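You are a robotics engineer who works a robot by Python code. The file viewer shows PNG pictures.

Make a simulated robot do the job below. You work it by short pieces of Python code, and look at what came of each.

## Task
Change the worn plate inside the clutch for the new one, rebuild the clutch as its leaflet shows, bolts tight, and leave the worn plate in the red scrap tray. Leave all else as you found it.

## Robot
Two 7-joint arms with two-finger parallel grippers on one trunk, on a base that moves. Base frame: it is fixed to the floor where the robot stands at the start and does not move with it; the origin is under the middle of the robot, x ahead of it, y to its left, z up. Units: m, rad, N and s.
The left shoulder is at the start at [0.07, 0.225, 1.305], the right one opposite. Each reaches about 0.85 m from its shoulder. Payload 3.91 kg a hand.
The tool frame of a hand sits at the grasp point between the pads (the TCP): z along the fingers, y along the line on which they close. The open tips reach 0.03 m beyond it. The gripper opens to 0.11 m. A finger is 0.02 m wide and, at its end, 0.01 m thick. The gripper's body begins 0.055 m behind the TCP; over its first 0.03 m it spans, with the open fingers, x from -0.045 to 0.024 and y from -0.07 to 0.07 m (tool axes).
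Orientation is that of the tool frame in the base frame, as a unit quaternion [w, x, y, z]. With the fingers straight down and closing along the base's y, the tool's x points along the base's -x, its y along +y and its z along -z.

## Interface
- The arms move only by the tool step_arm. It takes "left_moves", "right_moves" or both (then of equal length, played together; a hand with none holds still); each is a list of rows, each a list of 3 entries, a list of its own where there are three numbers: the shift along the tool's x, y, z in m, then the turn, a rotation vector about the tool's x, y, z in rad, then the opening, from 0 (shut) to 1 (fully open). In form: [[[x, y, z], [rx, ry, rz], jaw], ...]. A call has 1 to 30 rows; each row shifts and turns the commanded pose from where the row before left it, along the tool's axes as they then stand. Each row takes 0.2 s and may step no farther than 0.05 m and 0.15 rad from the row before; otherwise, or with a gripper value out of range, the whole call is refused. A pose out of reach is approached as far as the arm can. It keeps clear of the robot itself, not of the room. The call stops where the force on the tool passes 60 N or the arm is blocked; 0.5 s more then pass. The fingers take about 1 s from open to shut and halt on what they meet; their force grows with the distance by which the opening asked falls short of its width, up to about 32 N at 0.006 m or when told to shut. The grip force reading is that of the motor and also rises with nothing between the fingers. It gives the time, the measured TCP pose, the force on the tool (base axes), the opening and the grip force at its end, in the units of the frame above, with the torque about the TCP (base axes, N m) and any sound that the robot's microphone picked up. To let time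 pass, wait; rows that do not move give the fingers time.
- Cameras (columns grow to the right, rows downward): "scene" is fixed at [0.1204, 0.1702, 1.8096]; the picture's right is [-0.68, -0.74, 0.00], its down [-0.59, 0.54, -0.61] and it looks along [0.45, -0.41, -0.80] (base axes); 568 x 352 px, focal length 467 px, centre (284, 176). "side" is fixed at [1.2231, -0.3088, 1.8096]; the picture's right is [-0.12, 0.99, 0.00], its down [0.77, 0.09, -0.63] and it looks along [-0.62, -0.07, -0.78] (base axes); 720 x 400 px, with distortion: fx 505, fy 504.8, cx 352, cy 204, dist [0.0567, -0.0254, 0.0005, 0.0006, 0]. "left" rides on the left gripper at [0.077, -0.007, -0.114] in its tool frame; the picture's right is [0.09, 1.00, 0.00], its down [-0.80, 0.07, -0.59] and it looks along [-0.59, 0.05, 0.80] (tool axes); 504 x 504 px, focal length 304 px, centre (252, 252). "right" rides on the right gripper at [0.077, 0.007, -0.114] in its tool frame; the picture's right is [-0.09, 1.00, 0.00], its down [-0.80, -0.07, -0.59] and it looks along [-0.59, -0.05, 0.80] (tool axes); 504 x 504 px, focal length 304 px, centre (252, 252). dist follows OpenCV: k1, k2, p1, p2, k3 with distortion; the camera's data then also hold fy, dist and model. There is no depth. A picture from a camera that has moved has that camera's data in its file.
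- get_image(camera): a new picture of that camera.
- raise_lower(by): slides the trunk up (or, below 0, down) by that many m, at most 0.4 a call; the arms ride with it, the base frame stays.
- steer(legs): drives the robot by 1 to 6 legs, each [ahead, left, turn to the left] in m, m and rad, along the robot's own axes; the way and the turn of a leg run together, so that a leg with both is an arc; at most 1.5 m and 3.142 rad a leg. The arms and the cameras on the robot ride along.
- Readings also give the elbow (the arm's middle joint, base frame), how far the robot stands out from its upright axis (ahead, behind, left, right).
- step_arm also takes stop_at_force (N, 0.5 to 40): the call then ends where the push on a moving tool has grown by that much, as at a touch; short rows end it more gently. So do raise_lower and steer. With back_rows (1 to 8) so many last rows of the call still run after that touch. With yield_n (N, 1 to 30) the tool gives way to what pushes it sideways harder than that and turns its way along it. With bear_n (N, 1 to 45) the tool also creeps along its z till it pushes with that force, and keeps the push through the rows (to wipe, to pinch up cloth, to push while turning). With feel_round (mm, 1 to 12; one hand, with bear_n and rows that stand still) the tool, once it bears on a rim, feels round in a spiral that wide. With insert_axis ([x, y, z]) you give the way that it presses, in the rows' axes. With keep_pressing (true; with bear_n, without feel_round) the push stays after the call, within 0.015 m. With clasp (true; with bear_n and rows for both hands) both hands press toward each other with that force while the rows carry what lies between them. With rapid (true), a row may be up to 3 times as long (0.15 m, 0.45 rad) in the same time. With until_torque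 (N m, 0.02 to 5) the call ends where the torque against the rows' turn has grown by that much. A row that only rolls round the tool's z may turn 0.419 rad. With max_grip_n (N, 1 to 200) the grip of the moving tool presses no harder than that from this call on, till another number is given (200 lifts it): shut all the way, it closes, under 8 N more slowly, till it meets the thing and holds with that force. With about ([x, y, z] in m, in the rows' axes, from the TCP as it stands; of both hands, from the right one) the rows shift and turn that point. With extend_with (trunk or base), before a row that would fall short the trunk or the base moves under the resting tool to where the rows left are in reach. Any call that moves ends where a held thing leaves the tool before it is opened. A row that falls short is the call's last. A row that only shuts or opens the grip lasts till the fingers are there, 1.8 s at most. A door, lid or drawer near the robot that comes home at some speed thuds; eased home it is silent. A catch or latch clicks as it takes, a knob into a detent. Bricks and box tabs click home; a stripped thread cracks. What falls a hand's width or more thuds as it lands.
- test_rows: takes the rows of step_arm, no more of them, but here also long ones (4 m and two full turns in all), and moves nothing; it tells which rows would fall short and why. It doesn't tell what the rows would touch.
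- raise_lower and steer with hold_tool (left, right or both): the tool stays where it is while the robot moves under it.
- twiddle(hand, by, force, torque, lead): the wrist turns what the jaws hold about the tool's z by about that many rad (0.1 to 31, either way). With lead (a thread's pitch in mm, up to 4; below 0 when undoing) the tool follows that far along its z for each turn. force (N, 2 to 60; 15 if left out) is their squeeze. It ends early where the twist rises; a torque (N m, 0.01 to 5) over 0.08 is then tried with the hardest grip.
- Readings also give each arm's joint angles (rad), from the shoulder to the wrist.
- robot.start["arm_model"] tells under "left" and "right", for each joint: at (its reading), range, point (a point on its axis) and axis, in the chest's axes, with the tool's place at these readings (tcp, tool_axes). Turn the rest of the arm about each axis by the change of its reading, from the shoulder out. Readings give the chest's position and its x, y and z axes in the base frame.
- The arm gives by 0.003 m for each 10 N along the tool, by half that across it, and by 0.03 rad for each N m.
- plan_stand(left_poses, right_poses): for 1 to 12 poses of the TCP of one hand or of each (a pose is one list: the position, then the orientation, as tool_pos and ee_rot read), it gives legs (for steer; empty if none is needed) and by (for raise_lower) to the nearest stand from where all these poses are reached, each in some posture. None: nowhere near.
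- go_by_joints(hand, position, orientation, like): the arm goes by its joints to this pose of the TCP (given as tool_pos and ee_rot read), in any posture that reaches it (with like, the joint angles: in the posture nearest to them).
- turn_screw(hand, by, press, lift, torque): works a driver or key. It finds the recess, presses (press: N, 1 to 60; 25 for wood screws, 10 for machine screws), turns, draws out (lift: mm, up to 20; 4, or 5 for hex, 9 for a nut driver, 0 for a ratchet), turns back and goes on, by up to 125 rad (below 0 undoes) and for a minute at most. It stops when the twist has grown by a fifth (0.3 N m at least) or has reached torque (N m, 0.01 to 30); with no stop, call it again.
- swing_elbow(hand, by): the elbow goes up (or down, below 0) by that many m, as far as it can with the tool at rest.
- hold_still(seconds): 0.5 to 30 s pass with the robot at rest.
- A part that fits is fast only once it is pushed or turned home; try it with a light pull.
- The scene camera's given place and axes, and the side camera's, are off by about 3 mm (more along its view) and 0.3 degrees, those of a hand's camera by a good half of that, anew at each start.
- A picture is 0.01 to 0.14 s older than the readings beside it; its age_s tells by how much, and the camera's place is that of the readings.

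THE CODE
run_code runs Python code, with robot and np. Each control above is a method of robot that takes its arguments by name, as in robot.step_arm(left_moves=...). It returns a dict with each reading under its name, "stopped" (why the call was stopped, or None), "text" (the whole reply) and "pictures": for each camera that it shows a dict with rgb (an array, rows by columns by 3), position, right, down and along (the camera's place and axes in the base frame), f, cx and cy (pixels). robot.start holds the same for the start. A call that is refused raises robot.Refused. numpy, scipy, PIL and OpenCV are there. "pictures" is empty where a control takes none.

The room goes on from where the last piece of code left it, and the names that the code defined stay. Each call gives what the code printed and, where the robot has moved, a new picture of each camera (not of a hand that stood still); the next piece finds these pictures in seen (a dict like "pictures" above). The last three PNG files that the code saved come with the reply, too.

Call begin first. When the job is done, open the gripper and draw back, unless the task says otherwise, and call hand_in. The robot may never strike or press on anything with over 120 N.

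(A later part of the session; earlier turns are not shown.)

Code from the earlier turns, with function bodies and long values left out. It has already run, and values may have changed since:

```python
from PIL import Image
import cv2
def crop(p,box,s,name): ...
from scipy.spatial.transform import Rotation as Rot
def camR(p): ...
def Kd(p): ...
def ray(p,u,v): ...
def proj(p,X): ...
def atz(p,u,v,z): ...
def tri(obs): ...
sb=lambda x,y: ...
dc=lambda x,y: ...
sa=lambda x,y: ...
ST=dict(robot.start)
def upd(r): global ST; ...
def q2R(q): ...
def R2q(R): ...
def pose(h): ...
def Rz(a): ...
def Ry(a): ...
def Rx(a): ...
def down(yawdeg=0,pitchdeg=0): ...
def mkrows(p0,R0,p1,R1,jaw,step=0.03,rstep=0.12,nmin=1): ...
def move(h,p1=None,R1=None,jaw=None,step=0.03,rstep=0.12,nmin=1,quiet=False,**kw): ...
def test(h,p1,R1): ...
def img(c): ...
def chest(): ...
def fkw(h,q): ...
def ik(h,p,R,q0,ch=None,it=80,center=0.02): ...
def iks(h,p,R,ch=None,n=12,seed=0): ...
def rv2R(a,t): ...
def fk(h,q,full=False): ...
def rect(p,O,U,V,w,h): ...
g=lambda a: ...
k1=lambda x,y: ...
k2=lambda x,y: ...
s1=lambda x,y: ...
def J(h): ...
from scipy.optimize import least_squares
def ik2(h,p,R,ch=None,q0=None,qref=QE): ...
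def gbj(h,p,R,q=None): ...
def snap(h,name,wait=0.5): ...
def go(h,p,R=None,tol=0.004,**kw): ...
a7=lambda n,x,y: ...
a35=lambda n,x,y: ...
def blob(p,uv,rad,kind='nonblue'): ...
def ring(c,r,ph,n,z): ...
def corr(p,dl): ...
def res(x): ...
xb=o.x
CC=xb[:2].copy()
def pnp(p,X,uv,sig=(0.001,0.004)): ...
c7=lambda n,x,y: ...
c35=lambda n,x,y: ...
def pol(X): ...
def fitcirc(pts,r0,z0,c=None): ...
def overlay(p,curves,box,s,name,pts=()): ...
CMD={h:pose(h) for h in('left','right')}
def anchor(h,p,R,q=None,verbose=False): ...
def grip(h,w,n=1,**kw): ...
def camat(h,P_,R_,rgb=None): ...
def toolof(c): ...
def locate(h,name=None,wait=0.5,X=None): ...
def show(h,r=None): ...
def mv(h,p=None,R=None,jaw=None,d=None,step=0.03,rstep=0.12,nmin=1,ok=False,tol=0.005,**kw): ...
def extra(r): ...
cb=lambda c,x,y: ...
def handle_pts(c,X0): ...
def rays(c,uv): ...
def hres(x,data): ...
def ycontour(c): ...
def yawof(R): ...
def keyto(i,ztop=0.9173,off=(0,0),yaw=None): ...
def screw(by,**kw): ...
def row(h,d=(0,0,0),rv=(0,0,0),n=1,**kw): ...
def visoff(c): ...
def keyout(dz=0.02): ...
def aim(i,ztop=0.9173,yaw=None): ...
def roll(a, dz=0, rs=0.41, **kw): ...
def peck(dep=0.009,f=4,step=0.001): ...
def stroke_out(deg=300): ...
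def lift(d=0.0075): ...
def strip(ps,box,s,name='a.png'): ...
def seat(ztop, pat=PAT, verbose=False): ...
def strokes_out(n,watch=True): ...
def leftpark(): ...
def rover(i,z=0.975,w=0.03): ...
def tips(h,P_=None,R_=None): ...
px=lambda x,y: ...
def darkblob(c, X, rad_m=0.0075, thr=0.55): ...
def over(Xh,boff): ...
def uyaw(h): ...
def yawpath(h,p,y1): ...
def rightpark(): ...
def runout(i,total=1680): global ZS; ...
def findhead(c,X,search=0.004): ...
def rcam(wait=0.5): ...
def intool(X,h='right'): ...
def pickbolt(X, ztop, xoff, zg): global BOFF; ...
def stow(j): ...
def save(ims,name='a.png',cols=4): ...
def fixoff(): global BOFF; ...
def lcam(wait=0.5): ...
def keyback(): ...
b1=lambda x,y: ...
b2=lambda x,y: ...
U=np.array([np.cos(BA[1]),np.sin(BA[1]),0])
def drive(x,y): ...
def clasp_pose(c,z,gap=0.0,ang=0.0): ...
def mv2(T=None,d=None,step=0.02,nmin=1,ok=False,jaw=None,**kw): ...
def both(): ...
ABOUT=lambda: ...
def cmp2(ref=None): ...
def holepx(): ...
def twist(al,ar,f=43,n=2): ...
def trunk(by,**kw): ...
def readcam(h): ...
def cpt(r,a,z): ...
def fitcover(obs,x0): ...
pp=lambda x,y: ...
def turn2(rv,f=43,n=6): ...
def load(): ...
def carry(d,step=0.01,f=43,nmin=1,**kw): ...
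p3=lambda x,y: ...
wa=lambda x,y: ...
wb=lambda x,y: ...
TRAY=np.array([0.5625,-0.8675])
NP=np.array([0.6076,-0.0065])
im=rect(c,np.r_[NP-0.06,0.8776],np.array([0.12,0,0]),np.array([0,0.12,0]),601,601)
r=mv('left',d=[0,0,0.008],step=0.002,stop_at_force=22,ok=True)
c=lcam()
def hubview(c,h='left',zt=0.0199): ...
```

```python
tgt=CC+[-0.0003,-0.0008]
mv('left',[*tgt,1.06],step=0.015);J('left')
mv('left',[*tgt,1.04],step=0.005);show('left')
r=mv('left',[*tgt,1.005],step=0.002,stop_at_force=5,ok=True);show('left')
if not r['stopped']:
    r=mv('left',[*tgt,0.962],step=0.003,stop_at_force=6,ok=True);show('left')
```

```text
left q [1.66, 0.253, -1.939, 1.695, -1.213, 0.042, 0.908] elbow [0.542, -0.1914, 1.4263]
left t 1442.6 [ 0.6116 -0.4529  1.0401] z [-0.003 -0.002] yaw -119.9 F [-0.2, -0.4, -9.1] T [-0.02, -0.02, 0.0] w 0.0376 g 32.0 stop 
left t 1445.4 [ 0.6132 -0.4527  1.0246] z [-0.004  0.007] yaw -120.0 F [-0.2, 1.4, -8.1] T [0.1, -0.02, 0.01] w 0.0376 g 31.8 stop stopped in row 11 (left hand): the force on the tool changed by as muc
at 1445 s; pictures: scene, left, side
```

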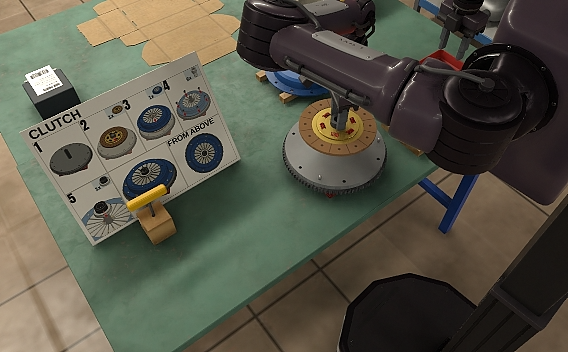

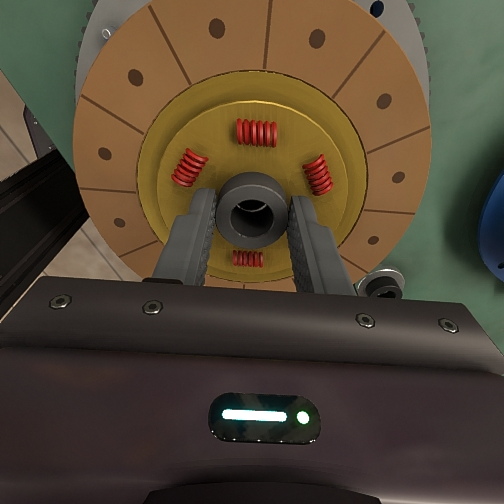

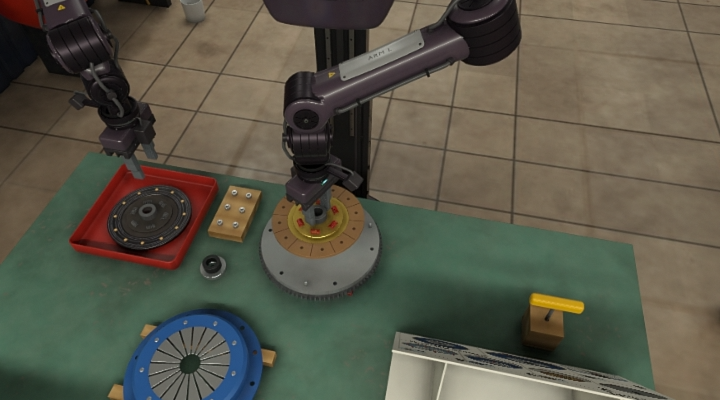

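```python
def sink(h,zend,f=5,step=0.002,tries=6,gain=0.0005,zok=None):
    for k in range(tries):
        r=mv(h,[*CMD[h][0][:2],zend],step=step,stop_at_force=f,ok=True)
        if not r['stopped']: show(h);return True
        upd(robot.hold_still(seconds=0.6));show(h)
        if zok is not None and pose(h)[0][2]<zok: return True
        F=np.array(ST[h+'_force'][:2]);mv(h,d=[*np.clip(gain*F,-0.001,0.001),0],nmin=2)
    return False
mv('left',d=[0.0003,0.0013,0],nmin=2)
print(sink('left',0.962))
```

```text
left t 1453.8 [ 0.6135 -0.4506  0.9595] z [-0.004  0.002] yaw -120.1 F [-0.7, -0.4, -8.5] T [-0.05, 0.02, 0.0] w 0.0376 g 32.0 stop 
True
at 1454 s; pictures: scene, left, side
```

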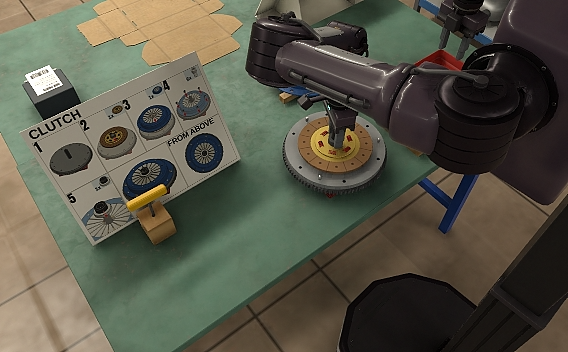

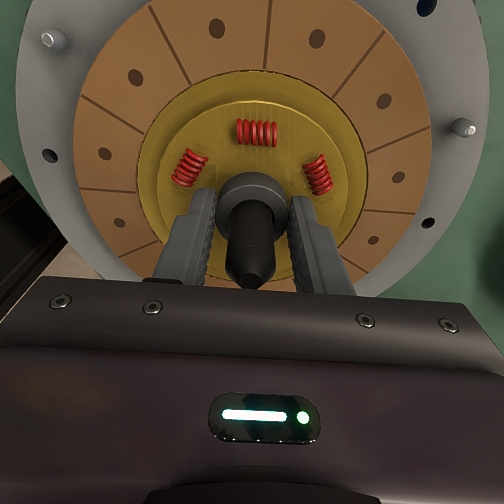

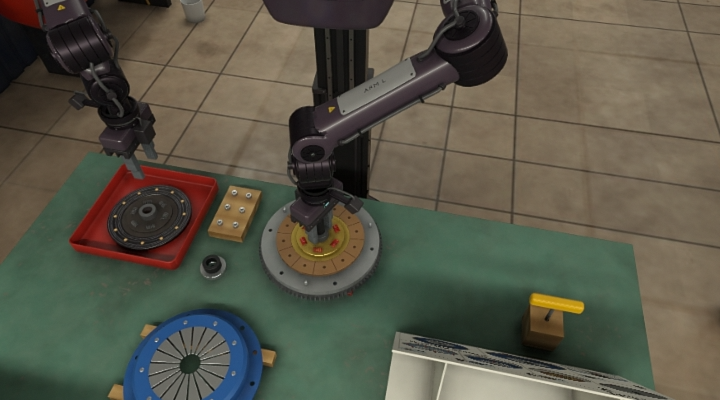

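```python
for k in range(14):
    mv('left',d=[0,0,-0.001],nmin=2,tol=0.008)
    if ST['left_force'][2]>-6: show('left')
    if ST['left_force'][2]>3: break
mv('left',d=[0,0,0.0008],nmin=2,tol=0.008)
grip('left',0.047,tol=0.008);mv('left',d=[0,0,0.07],step=0.006);show('left')
mv('left',[0.625,-0.34,1.04],Rx(np.radians(-25))@down(-95.55));c=lcam()
overlay(c,[ring(CC,0.019,0,40,0.933),ring(CC,0.0955,0,120,0.9139)],(70,0,430,300),3,'a.png');
```

```text
left t 1457.5 [ 0.6128 -0.4514  0.9543] z [-0.002  0.003] yaw -119.9 F [1.2, 1.7, -3.9] T [0.03, 0.11, -0.08] w 0.0376 g 32.3 stop 
left t 1458.0 [ 0.6127 -0.4515  0.9543] z [-0.002  0.003] yaw -119.9 F [0.0, 0.2, -1.6] T [0.04, -0.07, 0.05] w 0.0376 g 32.0 stop 
left t 1458.6 [ 0.6127 -0.4515  0.9543] z [-0.002  0.003] yaw -119.9 F [0.8, -0.1, 0.8] T [0.09, 0.09, -0.02] w 0.0376 g 31.7 stop 
left t 1459.2 [ 0.6128 -0.4515  0.9543] z [-0.002  0.003] yaw -119.9 F [0.2, -1.1, 4.3] T [-0.05, -0.1, -0.01] w 0.0376 g 32.2 stop 
left t 1463.6 [ 0.613  -0.4516  1.0193] z [-0.002  0.003] yaw -120.1 F [-1.5, -0.4, 0.2] T [0.0, 0.02, -0.01] w 0.0476 g 0.1 stop
at 1466 s; pictures: scene, left, side, a.png
```

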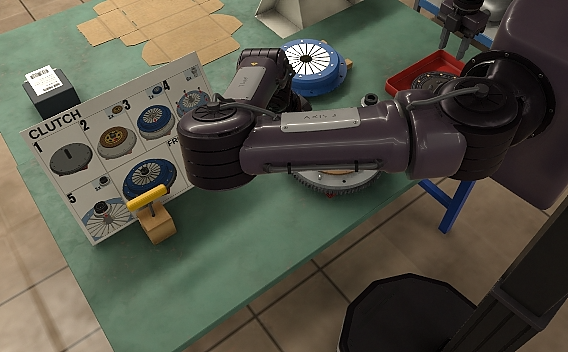

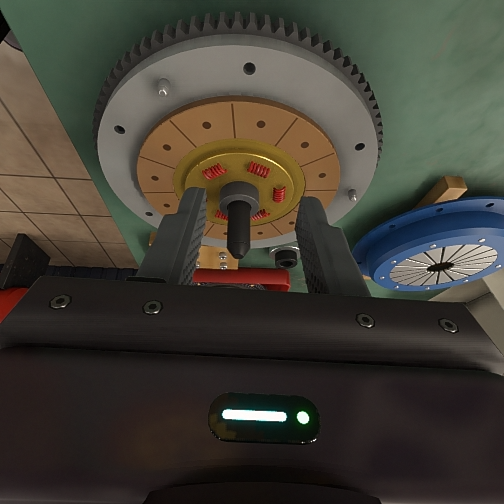

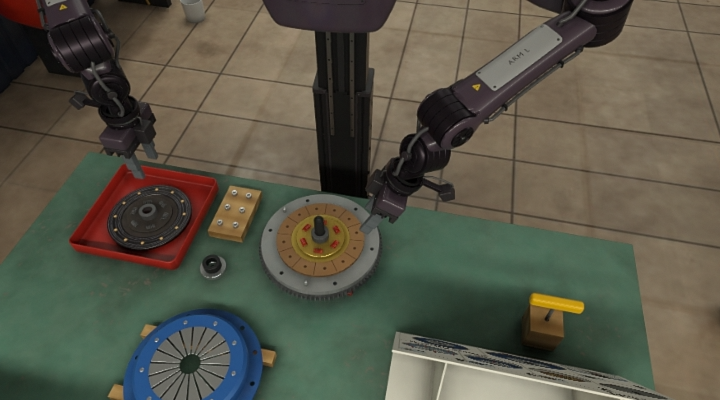

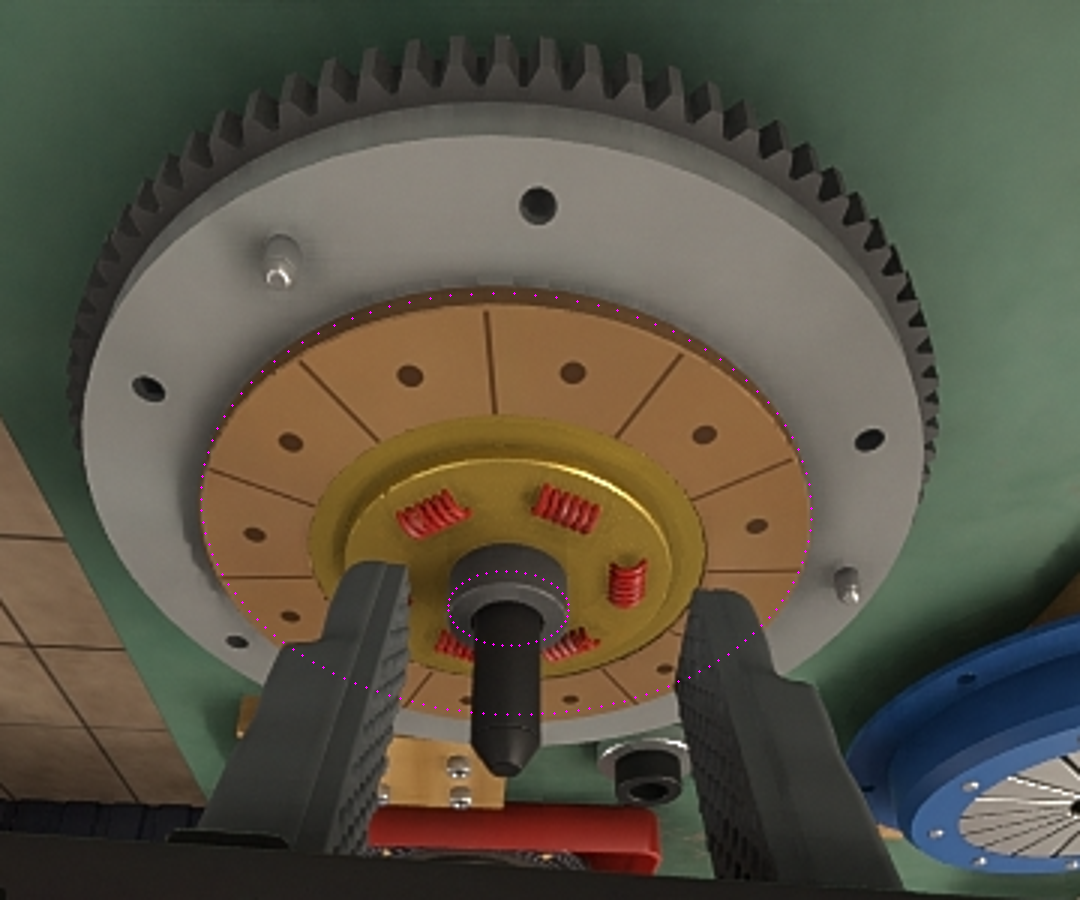

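```python
mv('left',[0.54,-0.24,1.10],down(-95.55));mv('right',[0.54,-0.66,1.10],down(84.45))
drive(0.33,-0.57);r=trunk(1.385-ST['chest position'][2])
for h in CMD: CMD[h]=pose(h)
def rivfit(cams,x0):
    # x: centre x,y, rivet height, turn
    x=np.array(x0,float)
    for it in range(2):
        ob=[]
        for c in cams:
            for i,uv in enumerate(proj(c,ring(x[:2],xb[2],xb[3]+x[3],9,x[2]))):
                b=blob(c,uv,10)
                if b is not None: ob.append((c,i,b))
        f=lambda x:np.r_[np.concatenate([proj(c,ring(x[:2],xb[2],xb[3]+x[3],9,x[2])[i])-b for c,i,b in ob]),(x[2]-x0[2])/0.002]
        o=least_squares(f,x,x_scale=0.001,loss='soft_l1');x=o.x
    print('n',len(ob),x,'deg %.2f'%np.degrees(x[3]),'rms %.2f'%o.fun.std());return x
anchor('right',[0.88,-0.66,1.07],down(84.45));CA=rcam()
xr=rivfit([CA],[0.909,-0.644,0.9065,0])
overlay(CA,[ring(xr[:2],0.127,0,120,xr[2]-0.0348)],(50,0,450,300),3,'a.png',ring(xr[:2],xb[2],xb[3]+xr[3],9,xr[2]));
```

```text
None [0.3333, -0.5773, 0.001] [0.336, -0.5779, 1.4029]
n 8 [ 0.9118 -0.6434  0.9077 -0.0056] deg -0.32 rms 0.18
at 1476 s; pictures: scene, right, left, side, a.png
```

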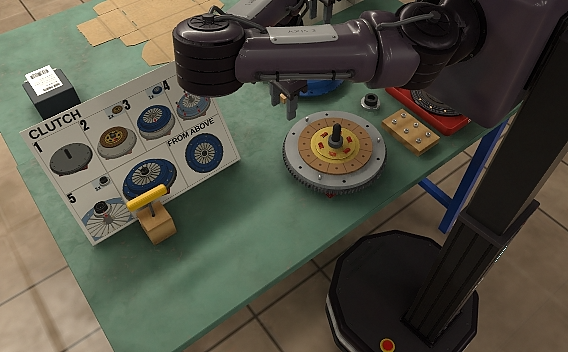

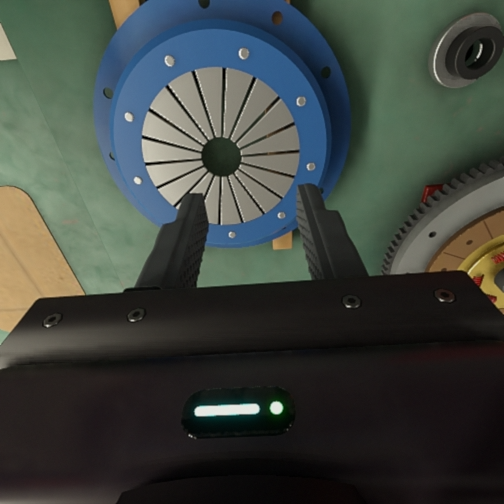

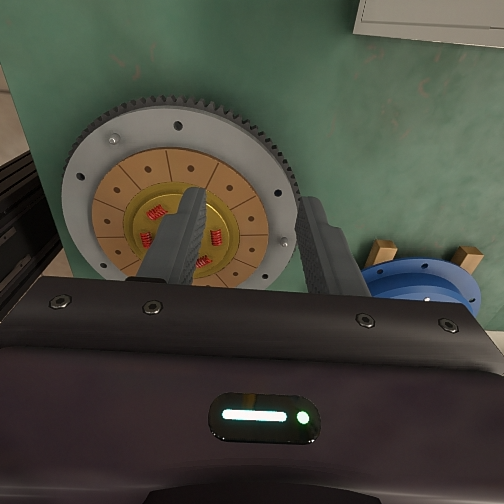

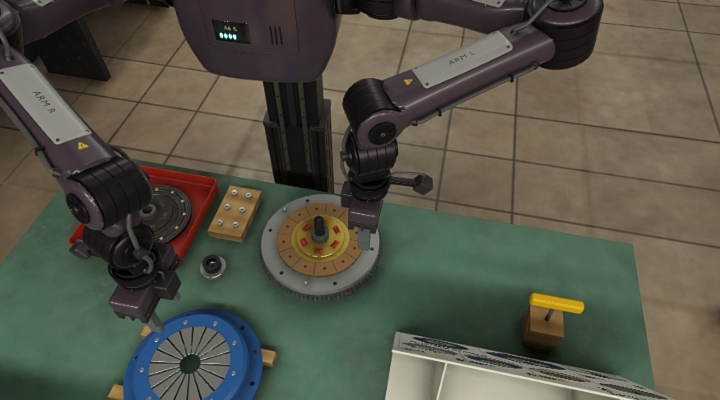

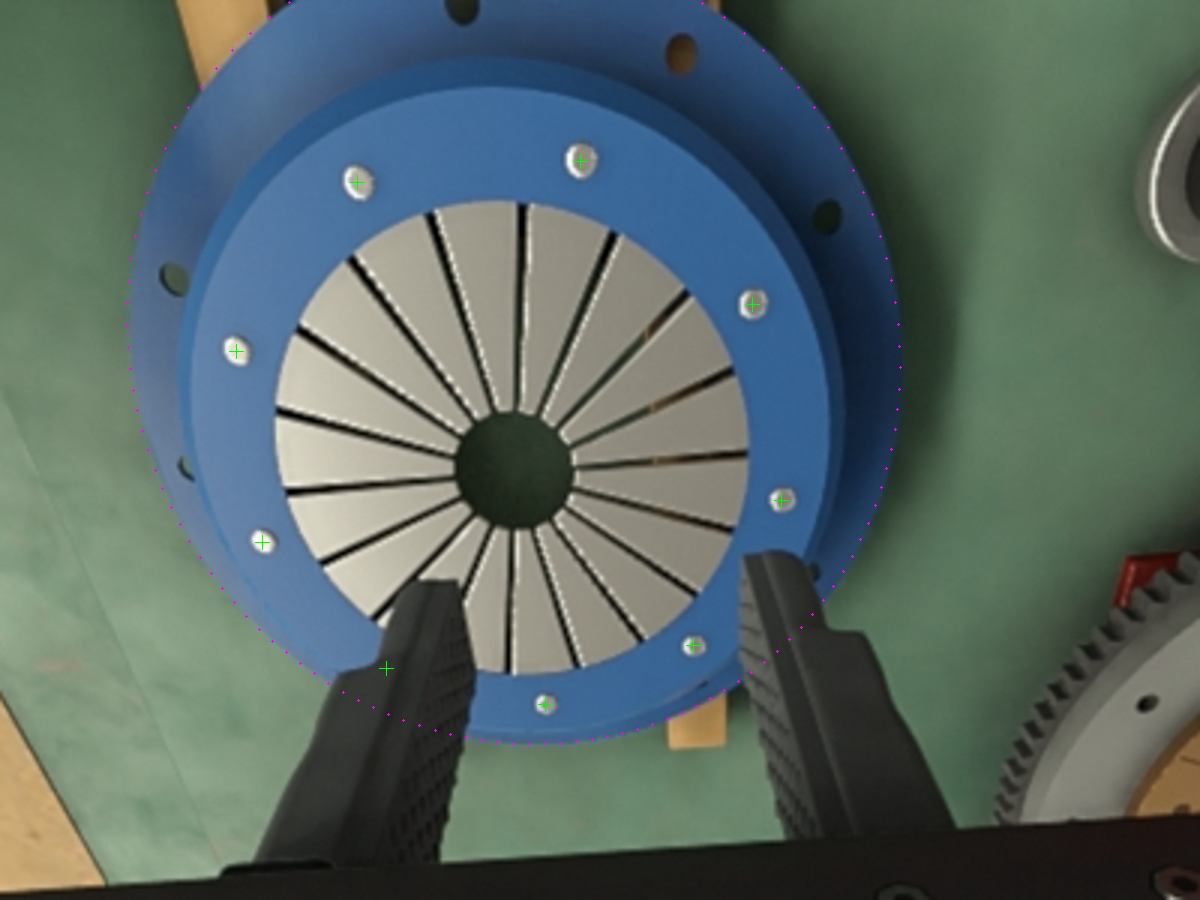

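```python
TOE=0.03;RG=0.1060;COV=xr[:2].copy();AN=xr[3]
mv('right',[0.89,-0.76,1.05]);
T=clasp_pose(COV,1.03,0.004,AN)
mv('left',*T['left']);mv('right',*T['right'])
r=trunk(-0.07)
T=clasp_pose(COV,0.975,0.004,AN)
for h in T: grip(h,0.070,tol=0.01);anchor(h,*T[h],verbose=True)
mv2(clasp_pose(COV,0.945,0.004,AN))
r=mv2(clasp_pose(COV,0.9065,0.004,AN),step=0.004,stop_at_force=5,ok=True);both();print(ST['chest position']);J('left');J('right')
cl=lcam();cr=rcam(0)
cur=[ring(COV,0.1022,0,120,0.8729),ring(COV,0.127,0,120,0.8729)]
Image.fromarray(np.hstack([overlay(cl,cur,(130,120,380,300),3,None,tips('left')),overlay(cr,cur,(130,120,380,300),3,None,tips('right'))])).save('a.png')
```

```text
left t 1484.5 [ 0.9235 -0.5352  0.9748] z [-0.004 -0.028] yaw -95.6 F [-0.3, 0.1, 0.6] T [0.02, -0.02, -0.01] w 0.0703 g 0.3 stop 
left q [1.614, 0.059, -2.0, 0.935, -1.222, 0.302, 0.822] elbow [0.6998, -0.352, 1.3217]
right t 1486.1 [ 0.9016 -0.7531  0.9764] z [0.004 0.031] yaw 84.0 F [-0.4, -0.3, 0.7] T [0.04, 0.03, -0.02] w 0.0696 g 0.0 stop 
right q [1.705, 0.463, -2.054, 1.306, -1.162, 0.239, 0.969] elbow [0.674, -0.9194, 1.3391]
t 1490.0 mid [ 0.9113 -0.6427  0.9066] sep 0.2206 dz -0.0004 ang 84.17 FL [0.6, 0.0, -0.1] FR [0.4, 0.3, 0.5] sum [1.  0.3 0.4] TL [-0.03, 0.0, 0.0] TR [0.03, -0.04, 0.03] w 0.0703 0.0696 toe 0.028 0.03 
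[0.3368, -0.5791, 1.3118]
left q [1.484, 0.002, -2.047, 0.798, -1.134, 0.281, 0.778] elbow [0.6941, -0.3682, 1.2786]
right q [1.562, 0.414, -2.079, 1.196, -1.059, 0.188, 0.935] elbow [0.6784, -0.9049, 1.299]
at 1491 s; pictures: scene, right, left, side, a.png
```

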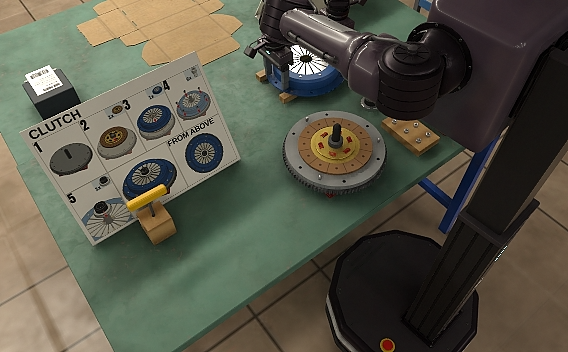

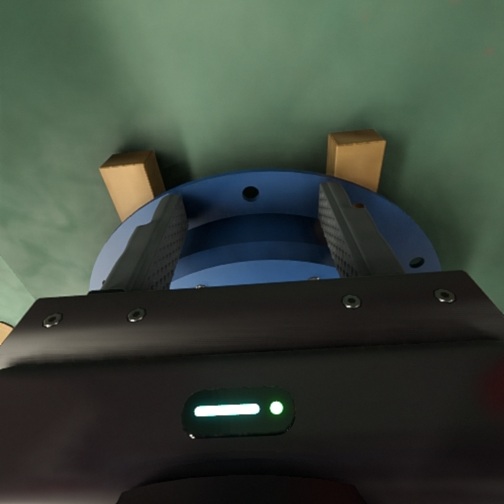

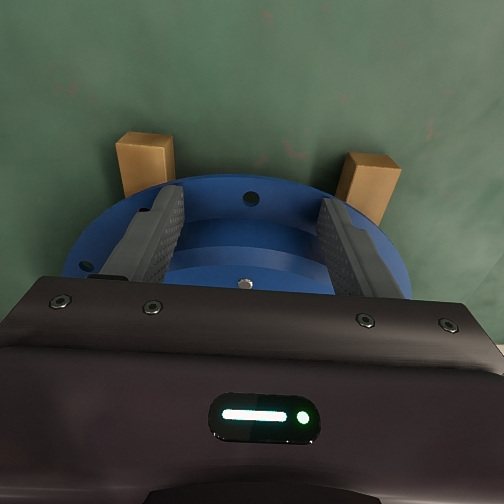

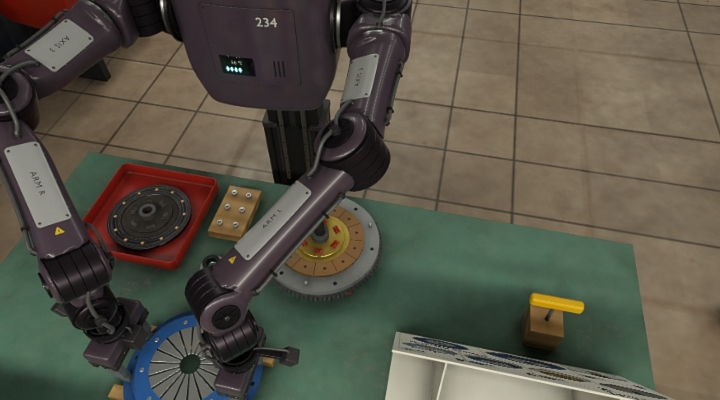

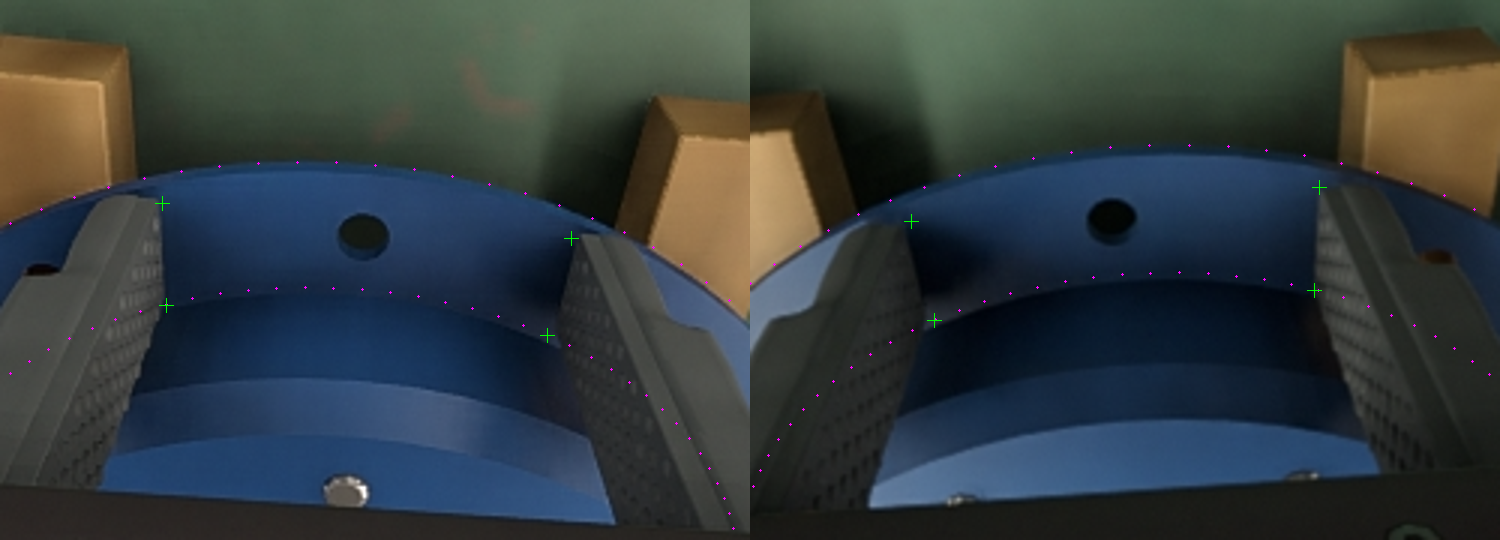

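```python
def twist(al,ar,f=43,n=2):
    for h in CMD: CMD[h]=(pose(h)[0],CMD[h][1])
    T={'left':(CMD['left'][0],Rz(al)@CMD['left'][1]),'right':(CMD['right'][0],Rz(ar)@CMD['right'][1])}
    r=mv2(T,nmin=n,bear_n=f,clasp=True);both();return r
def balance(f=43,lim=0.14,tries=3):
    for k in range(tries):
        tl,tr=ST['left_ft_torque'][2],ST['right_ft_torque'][2]
        if max(abs(tl),abs(tr))<lim: return
        twist(np.clip(0.035*tl,-.02,.02),np.clip(0.035*tr,-.02,.02),f)
mv2(clasp_pose(COV,0.9065,0.001,AN),nmin=2);both()
carry([0,0,0],nmin=8,f=15);balance(15)
carry([0,0,0],nmin=6,f=30);balance(30)
carry([0,0,0],nmin=6,f=44);balance(44)
CL0=lcam(0);CR0=rcam(0);print(holepx())
```

```text
t 1491.3 mid [ 0.9116 -0.6429  0.9057] sep 0.2126 dz 0.0009 ang 84.36 FL [-0.5, -0.6, -0.1] FR [-0.3, 0.3, 1.1] sum [-0.8 -0.3  1. ] TL [0.01, -0.01, 0.04] TR [0.0, 0.0, 0.01] w 0.0703 0.0696 toe 0.029 0.03 
t 1493.1 mid [ 0.9117 -0.644   0.9073] sep 0.2091 dz 0.0020 ang 84.07 FL [0.4, 14.2, -0.1] FR [-2.2, -16.3, 4.2] sum [-1.8 -2.1  4.1] TL [0.4, -0.02, -0.28] TR [-0.44, 0.11, 0.31] w 0.0706 0.0697 toe 0.005 0.006 
t 1493.8 mid [ 0.9118 -0.644   0.9073] sep 0.2090 dz 0.0020 ang 84.07 FL [0.2, 13.3, 0.7] FR [-2.9, -15.3, 2.7] sum [-2.7 -2.   3.4] TL [0.38, 0.0, 0.03] TR [-0.34, 0.21, -0.09] w 0.0705 0.0696 toe 0.005 0.001 
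t 1495.1 mid [ 0.9118 -0.6441  0.9073] sep 0.2088 dz 0.0021 ang 84.06 FL [0.0, 30.1, 1.7] FR [-5.8, -31.9, 4.7] sum [-5.8 -1.8  6.4] TL [0.31, 0.03, -0.22] TR [-0.3, 0.01, 0.18] w 0.0705 0.0696 toe -0.004 -0.0 
t 1495.8 mid [ 0.9118 -0.6441  0.9073] sep 0.2088 dz 0.0021 ang 84.06 FL [-0.9, 28.5, 2.0] FR [-3.6, -30.0, 4.9] sum [-4.5 -1.5  6.9] TL [0.36, 0.1, 0.12] TR [-0.27, 0.04, 0.16] w 0.0705 0.0696 toe -0.003 -0.0 
t 1496.3 mid [ 0.9118 -0.6441  0.9073] sep 0.2088 dz 0.0021 ang 84.06 FL [0.4, 28.9, 2.6] FR [-3.6, -30.3, 3.7] sum [-3.2 -1.4  6.3] TL [0.4, 0.06, 0.03] TR [-0.33, -0.02, -0.1] w 0.0705 0.0696 toe -0.003 -0.0 
t 1497.7 mid [ 0.9118 -0.6441  0.9074] sep 0.2086 dz 0.0020 ang 84.06 FL [0.1, 42.0, 2.5] FR [-7.3, -43.2, 4.8] sum [-7.2 -1.2  7.3] TL [0.29, 0.13, -0.35] TR [-0.15, -0.12, 0.07] w 0.0705 0.0696 toe -0.007 -0.003 
t 1498.5 mid [ 0.912  -0.6441  0.9074] sep 0.2087 dz 0.0021 ang 83.95 FL [0.5, 43.7, 2.5] FR [-8.7, -45.1, 5.2] sum [-8.2 -1.4  7.7] TL [0.23, 0.46, 0.08] TR [-0.21, -0.41, 0.01] w 0.0705 0.0696 toe -0.014 -0.006 
[[[247.5, 275.1]], [[314.3, 276.3], [197.8, 284.0]]]
at 1498 s; pictures: scene, right, left, side
```

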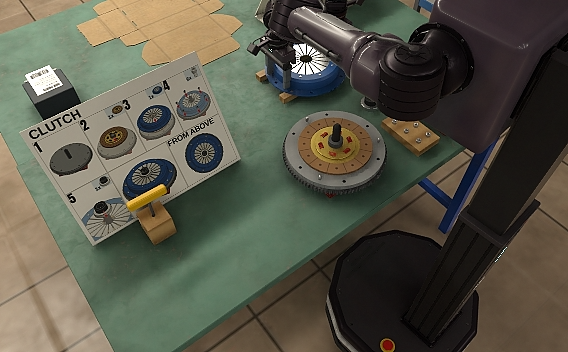

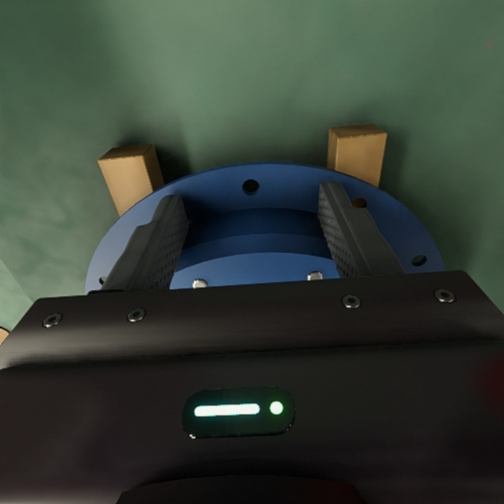

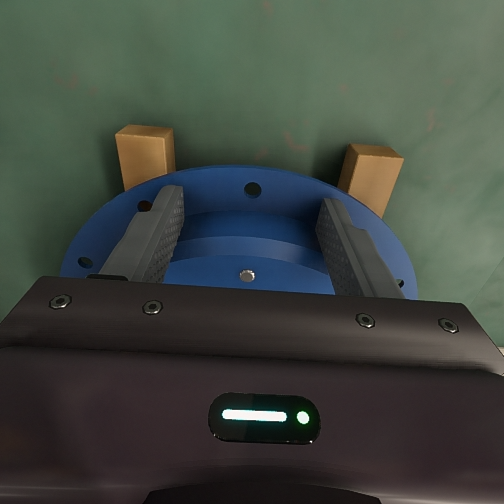

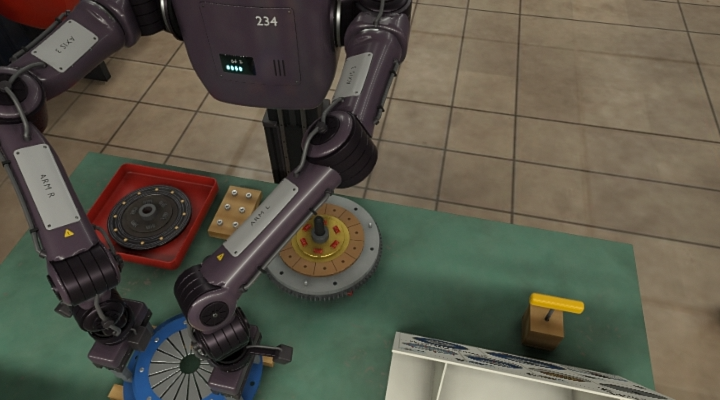

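```python
def balance(f=44,lim=0.14,tries=3):
    for k in range(tries):
        TL,TR=np.array(ST['left_ft_torque']),np.array(ST['right_ft_torque']);tu=(TL-TR)@U/2
        if max(abs(TL[2]),abs(TR[2]),abs(tu))<lim: return
        for h in CMD: CMD[h]=(pose(h)[0],CMD[h][1])
        T={h:(CMD[h][0],Rot.from_rotvec(np.array([0,0,np.clip(0.03*t[2],-.02,.02)])+s*U*np.clip(0.022*tu,-.015,.015)).as_matrix()@CMD[h][1]) for h,t,s in(('left',TL,1),('right',TR,-1))}
        mv2(T,nmin=2,bear_n=f,clasp=True);both()
carry([-0.0008,0,0.002],nmin=2,f=44);balance()
for k in range(5):
    carry([0,0,0.0025],nmin=2,f=44)
balance();print(holepx());cmp2()
```

```text
t 1499.2 mid [ 0.912  -0.6441  0.9074] sep 0.2087 dz 0.0021 ang 83.95 FL [-0.8, 42.4, 0.3] FR [-7.4, -43.3, 4.2] sum [-8.2 -0.9  4.5] TL [0.22, 0.09, 0.05] TR [-0.22, -0.1, 0.1] w 0.0705 0.0696 toe -0.014 -0.006 
t 1499.8 mid [ 0.9122 -0.6435  0.9073] sep 0.2097 dz 0.0017 ang 83.87 FL [0.4, 43.6, -4.8] FR [-6.2, -43.8, -0.8] sum [-5.8 -0.2 -5.6] TL [0.29, -0.02, 0.09] TR [-0.24, -0.17, 0.1] w 0.0706 0.0696 toe -0.014 -0.009 
t 1500.5 mid [ 0.9121 -0.6433  0.9073] sep 0.2098 dz 0.0018 ang 84.01 FL [2.2, 43.5, -13.0] FR [-4.4, -43.3, -7.8] sum [ -2.2   0.2 -20.8] TL [0.38, -0.03, -0.13] TR [-0.33, -0.13, -0.12] w 0.0706 0.0696 toe -0.017 -0.01 
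t 1501.2 mid [ 0.9123 -0.6433  0.9075] sep 0.2097 dz 0.0021 ang 83.87 FL [4.4, 44.0, -14.3] FR [-2.8, -44.5, -9.8] sum [  1.6  -0.5 -24.1] TL [0.39, -0.03, -0.15] TR [-0.34, -0.16, -0.17] w 0.0706 0.0697 toe -0.018 -0.013 
t 1502.0 mid [ 0.9117 -0.6433  0.9085] sep 0.2084 dz 0.0020 ang 83.66 FL [3.6, 43.3, -13.7] FR [-4.0, -43.6, -14.2] sum [ -0.4  -0.3 -27.9] TL [0.48, 0.11, -0.11] TR [-0.36, -0.08, -0.05] w 0.0706 0.0697 toe -0.021 -0.015 
t 1502.9 mid [ 0.9119 -0.6442  0.9108] sep 0.2099 dz 0.0024 ang 83.93 FL [3.9, 44.0, -13.4] FR [-3.1, -44.6, -14.9] sum [  0.8  -0.6 -28.3] TL [0.45, 0.04, -0.09] TR [-0.38, -0.09, -0.01] w 0.0706 0.0697 toe -0.021 -0.015 
[[[247.2, 275.3]], [[314.2, 276.4], [197.8, 284.0]]]
at 1503 s; pictures: scene, left, side, a.png
```

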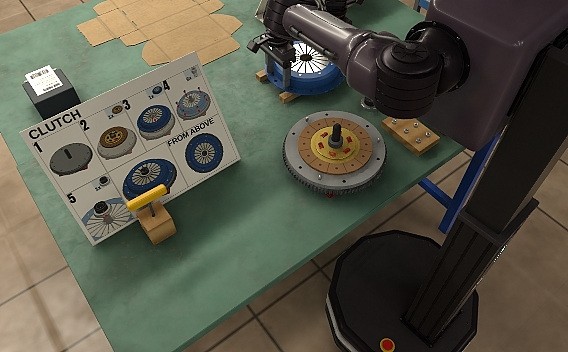

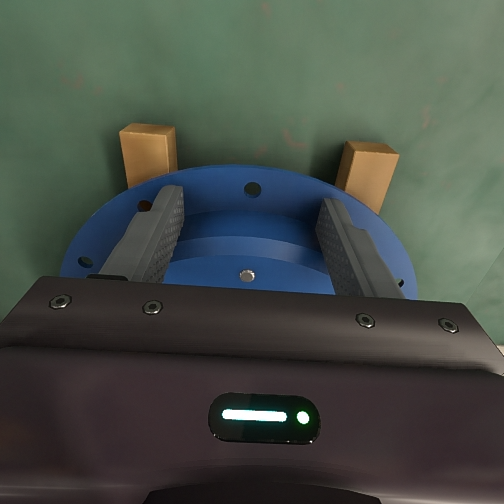

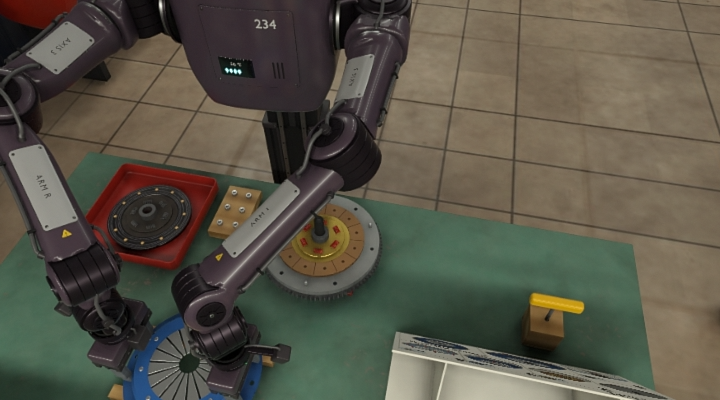

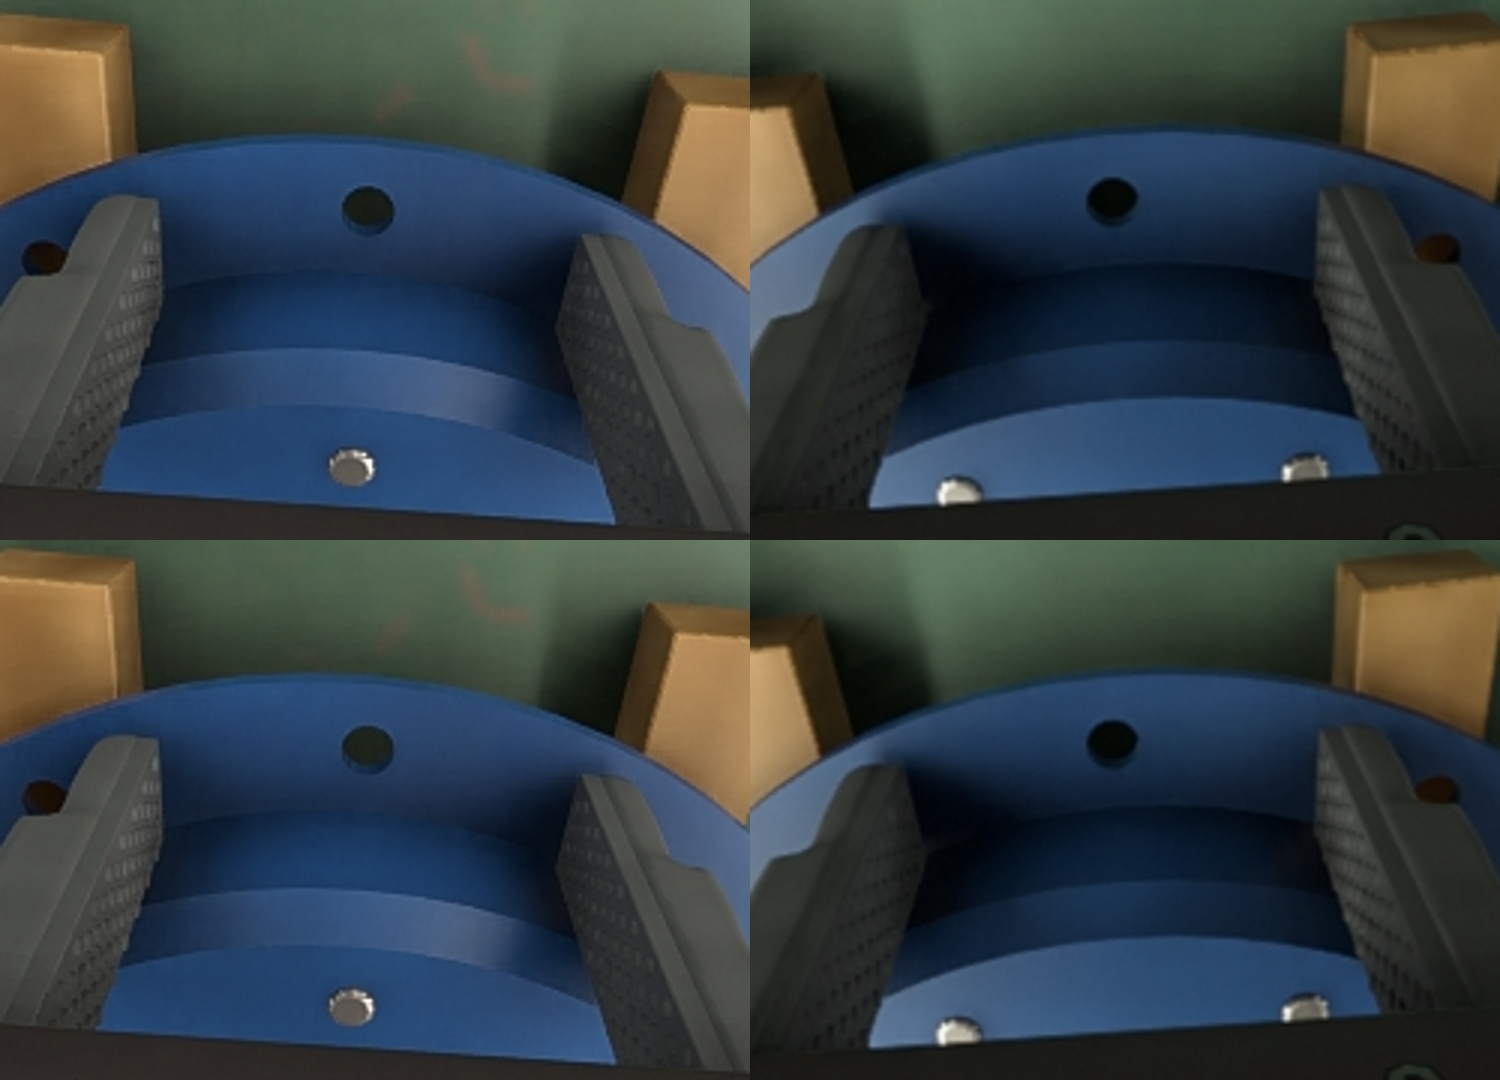

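```python
def mid(): return (pose('left')[0]+pose('right')[0])/2
REF=holepx()
def slip():
    n=holepx()
    try: return max(abs(np.array(n[0][0])-REF[0][0]).max(),abs(np.array(n[1][0])-REF[1][0]).max())
    except Exception as e: print(n);return 9
carry([0,0,0.05],step=0.006,f=44);balance()
r=trunk(0.082);both();print('slip',slip())
for k in range(7):
    d=(np.r_[CC,1.042]-mid())/(7-k)
    carry(d,step=0.007,f=44);balance();s=slip();print('slip',s)
    if s>1.6: break
J('left');J('right')
```

```text
t 1505.2 mid [ 0.9122 -0.6431  0.9608] sep 0.2103 dz 0.0020 ang 83.58 FL [3.0, 44.7, -13.3] FR [-3.6, -44.4, -13.9] sum [ -0.6   0.3 -27.2] TL [0.47, 0.02, -0.11] TR [-0.33, -0.06, -0.1] w 0.0706 0.0697 toe -0.015 -0.015 
t 1506.8 mid [ 0.9121 -0.6437  1.0427] sep 0.2093 dz 0.0025 ang 83.91 FL [3.2, 43.6, -14.1] FR [-3.7, -44.2, -15.2] sum [ -0.5  -0.6 -29.3] TL [0.36, -0.03, -0.14] TR [-0.34, 0.04, -0.15] w 0.0706 0.0697 toe -0.018 -0.015 
slip 0.39999999999997726
t 1509.1 mid [ 0.8692 -0.6159  1.0438] sep 0.2099 dz 0.0003 ang 84.45 FL [4.6, 43.1, -13.7] FR [-4.3, -42.8, -14.3] sum [  0.3   0.3 -28. ] TL [0.38, 0.03, 0.1] TR [-0.39, 0.02, -0.09] w 0.0706 0.0698 toe -0.016 -0.015 
slip 0.30000000000001137
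t 1511.2 mid [ 0.8247 -0.5869  1.0433] sep 0.2102 dz 0.0013 ang 84.02 FL [4.3, 44.6, -13.0] FR [-4.2, -43.4, -14.8] sum [  0.1   1.2 -27.8] TL [0.41, -0.09, 0.18] TR [-0.4, 0.06, -0.12] w 0.0706 0.0698 toe -0.016 -0.015 
t 1512.0 mid [ 0.8244 -0.588   1.0425] sep 0.2085 dz 0.0007 ang 84.74 FL [4.8, 42.8, -14.0] FR [-4.5, -43.8, -14.4] sum [  0.3  -1.  -28.4] TL [0.38, -0.08, 0.06] TR [-0.37, 0.05, -0.08] w 0.0709 0.0698 toe -0.018 -0.018 
slip 0.30000000000001137
t 1514.0 mid [ 0.7822 -0.5598  1.0439] sep 0.2096 dz 0.0017 ang 84.36 FL [4.6, 44.2, -13.7] FR [-4.0, -44.7, -14.9] sum [  0.6  -0.5 -28.6] TL [0.41, -0.08, 0.17] TR [-0.35, 0.05, -0.07] w 0.0709 0.0698 toe -0.018 -0.021 
t 1514.6 mid [ 0.7824 -0.5603  1.0438] sep 0.2096 dz 0.0020 ang 84.33 FL [4.1, 43.0, -13.1] FR [-4.4, -43.1, -15.3] sum [ -0.3  -0.1 -28.4] TL [0.4, -0.06, 0.29] TR [-0.37, 0.04, -0.03] w 0.0709 0.0698 toe -0.018 -0.019 
t 1515.3 mid [ 0.7817 -0.5615  1.0443] sep 0.2094 dz 0.0020 ang 84.96 FL [3.1, 45.1, -14.1] FR [-4.3, -45.9, -15.2] sum [ -1.2  -0.8 -29.3] TL [0.37, -0.1, -0.16] TR [-0.4, 0.03, 0.04] w 0.0709 0.0698 toe -0.018 -0.019 
t 1516.2 mid [ 0.7817 -0.5612  1.0444] sep 0.2094 dz 0.0013 ang 84.88 FL [4.2, 43.1, -13.3] FR [-4.2, -42.4, -14.4] sum [  0.    0.7 -27.7] TL [0.39, -0.09, 0.06] TR [-0.34, 0.06, 0.03] w 0.0709 0.0698 toe -0.018 -0.018 
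slip 0.4000000000000341
t 1518.3 mid [ 0.7403 -0.5328  1.044 ] sep 0.2101 dz 0.0020 ang 84.81 FL [5.2, 45.6, -14.1] FR [-4.5, -44.9, -14.8] sum [  0.7   0.7 -28.9] TL [0.35, -0.06, 0.17] TR [-0.38, 0.05, 0.0] w 0.0709 0.0698 toe -0.018 -0.019 
t 1518.8 mid [ 0.7403 -0.5336  1.0433] sep 0.2107 dz 0.0019 ang 84.74 FL [5.2, 44.4, -13.9] FR [-5.0, -44.3, -15.1] sum [  0.2   0.1 -29. ] TL [0.38, -0.08, 0.16] TR [-0.35, 0.09, -0.04] w 0.0709 0.0698 toe -0.015 -0.023 
t 1519.7 mid [ 0.7398 -0.5326  1.0435] sep 0.2095 dz 0.0011 ang 84.74 FL [3.6, 43.5, -14.6] FR [-4.3, -43.9, -14.5] sum [ -0.7  -0.4 -29.1] TL [0.37, 0.04, -0.08] TR [-0.4, -0.08, 0.09] w 0.0709 0.0698 toe -0.011 -0.018 
slip 0.5
t 1521.8 mid [ 0.6972 -0.5064  1.043 ] sep 0.2090 dz 0.0024 ang 85.03 FL [4.9, 44.3, -14.7] FR [-4.4, -43.9, -13.5] sum [  0.5   0.4 -28.2] TL [0.47, 0.01, 0.08] TR [-0.35, -0.1, 0.1] w 0.0709 0.0699 toe -0.011 -0.02 
slip 0.8999999999999773
t 1524.0 mid [ 0.6562 -0.478   1.0431] sep 0.2096 dz 0.0008 ang 85.27 FL [4.4, 43.8, -15.0] FR [-4.1, -44.0, -14.0] sum [  0.3  -0.2 -29. ] TL [0.52, 0.0, 0.1] TR [-0.39, -0.01, -0.03] w 0.0709 0.0699 toe -0.01 -0.02 
slip 2.2999999999999545
left q [1.581, 0.97, -1.93, 2.248, -1.3, -0.216, 1.157] elbow [0.5849, -0.1173, 1.391]
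right q [1.527, 0.232, -1.838, 2.0, -1.351, -0.145, 1.841] elbow [0.6953, -0.853, 1.3776]
at 1524 s; pictures: scene, right, left, side
```

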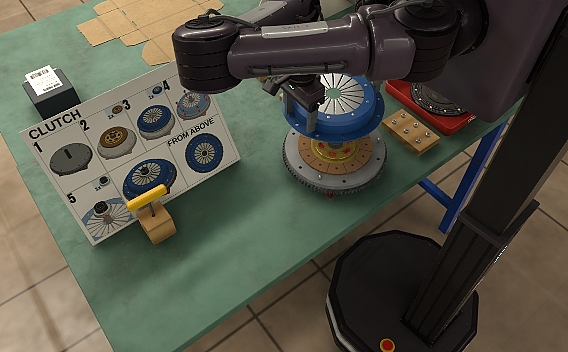

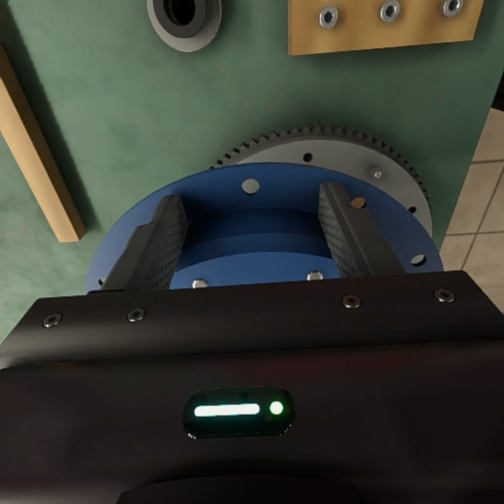

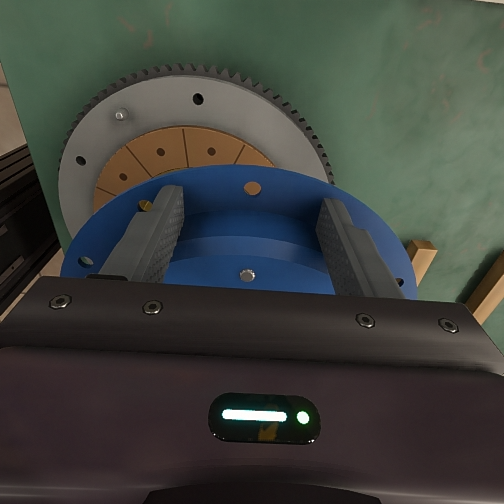

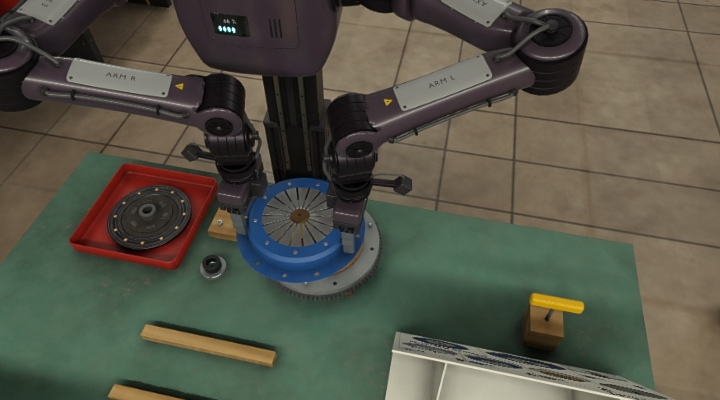

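```python
print(REF,holepx());cmp2()
```

```text
[[[247.5, 275.4]], [[314.3, 276.3]]] [[[247.4, 274.7]], [[314.2, 276.0], [198.1, 283.7]]]
at 1524 s; pictures: a.png
```

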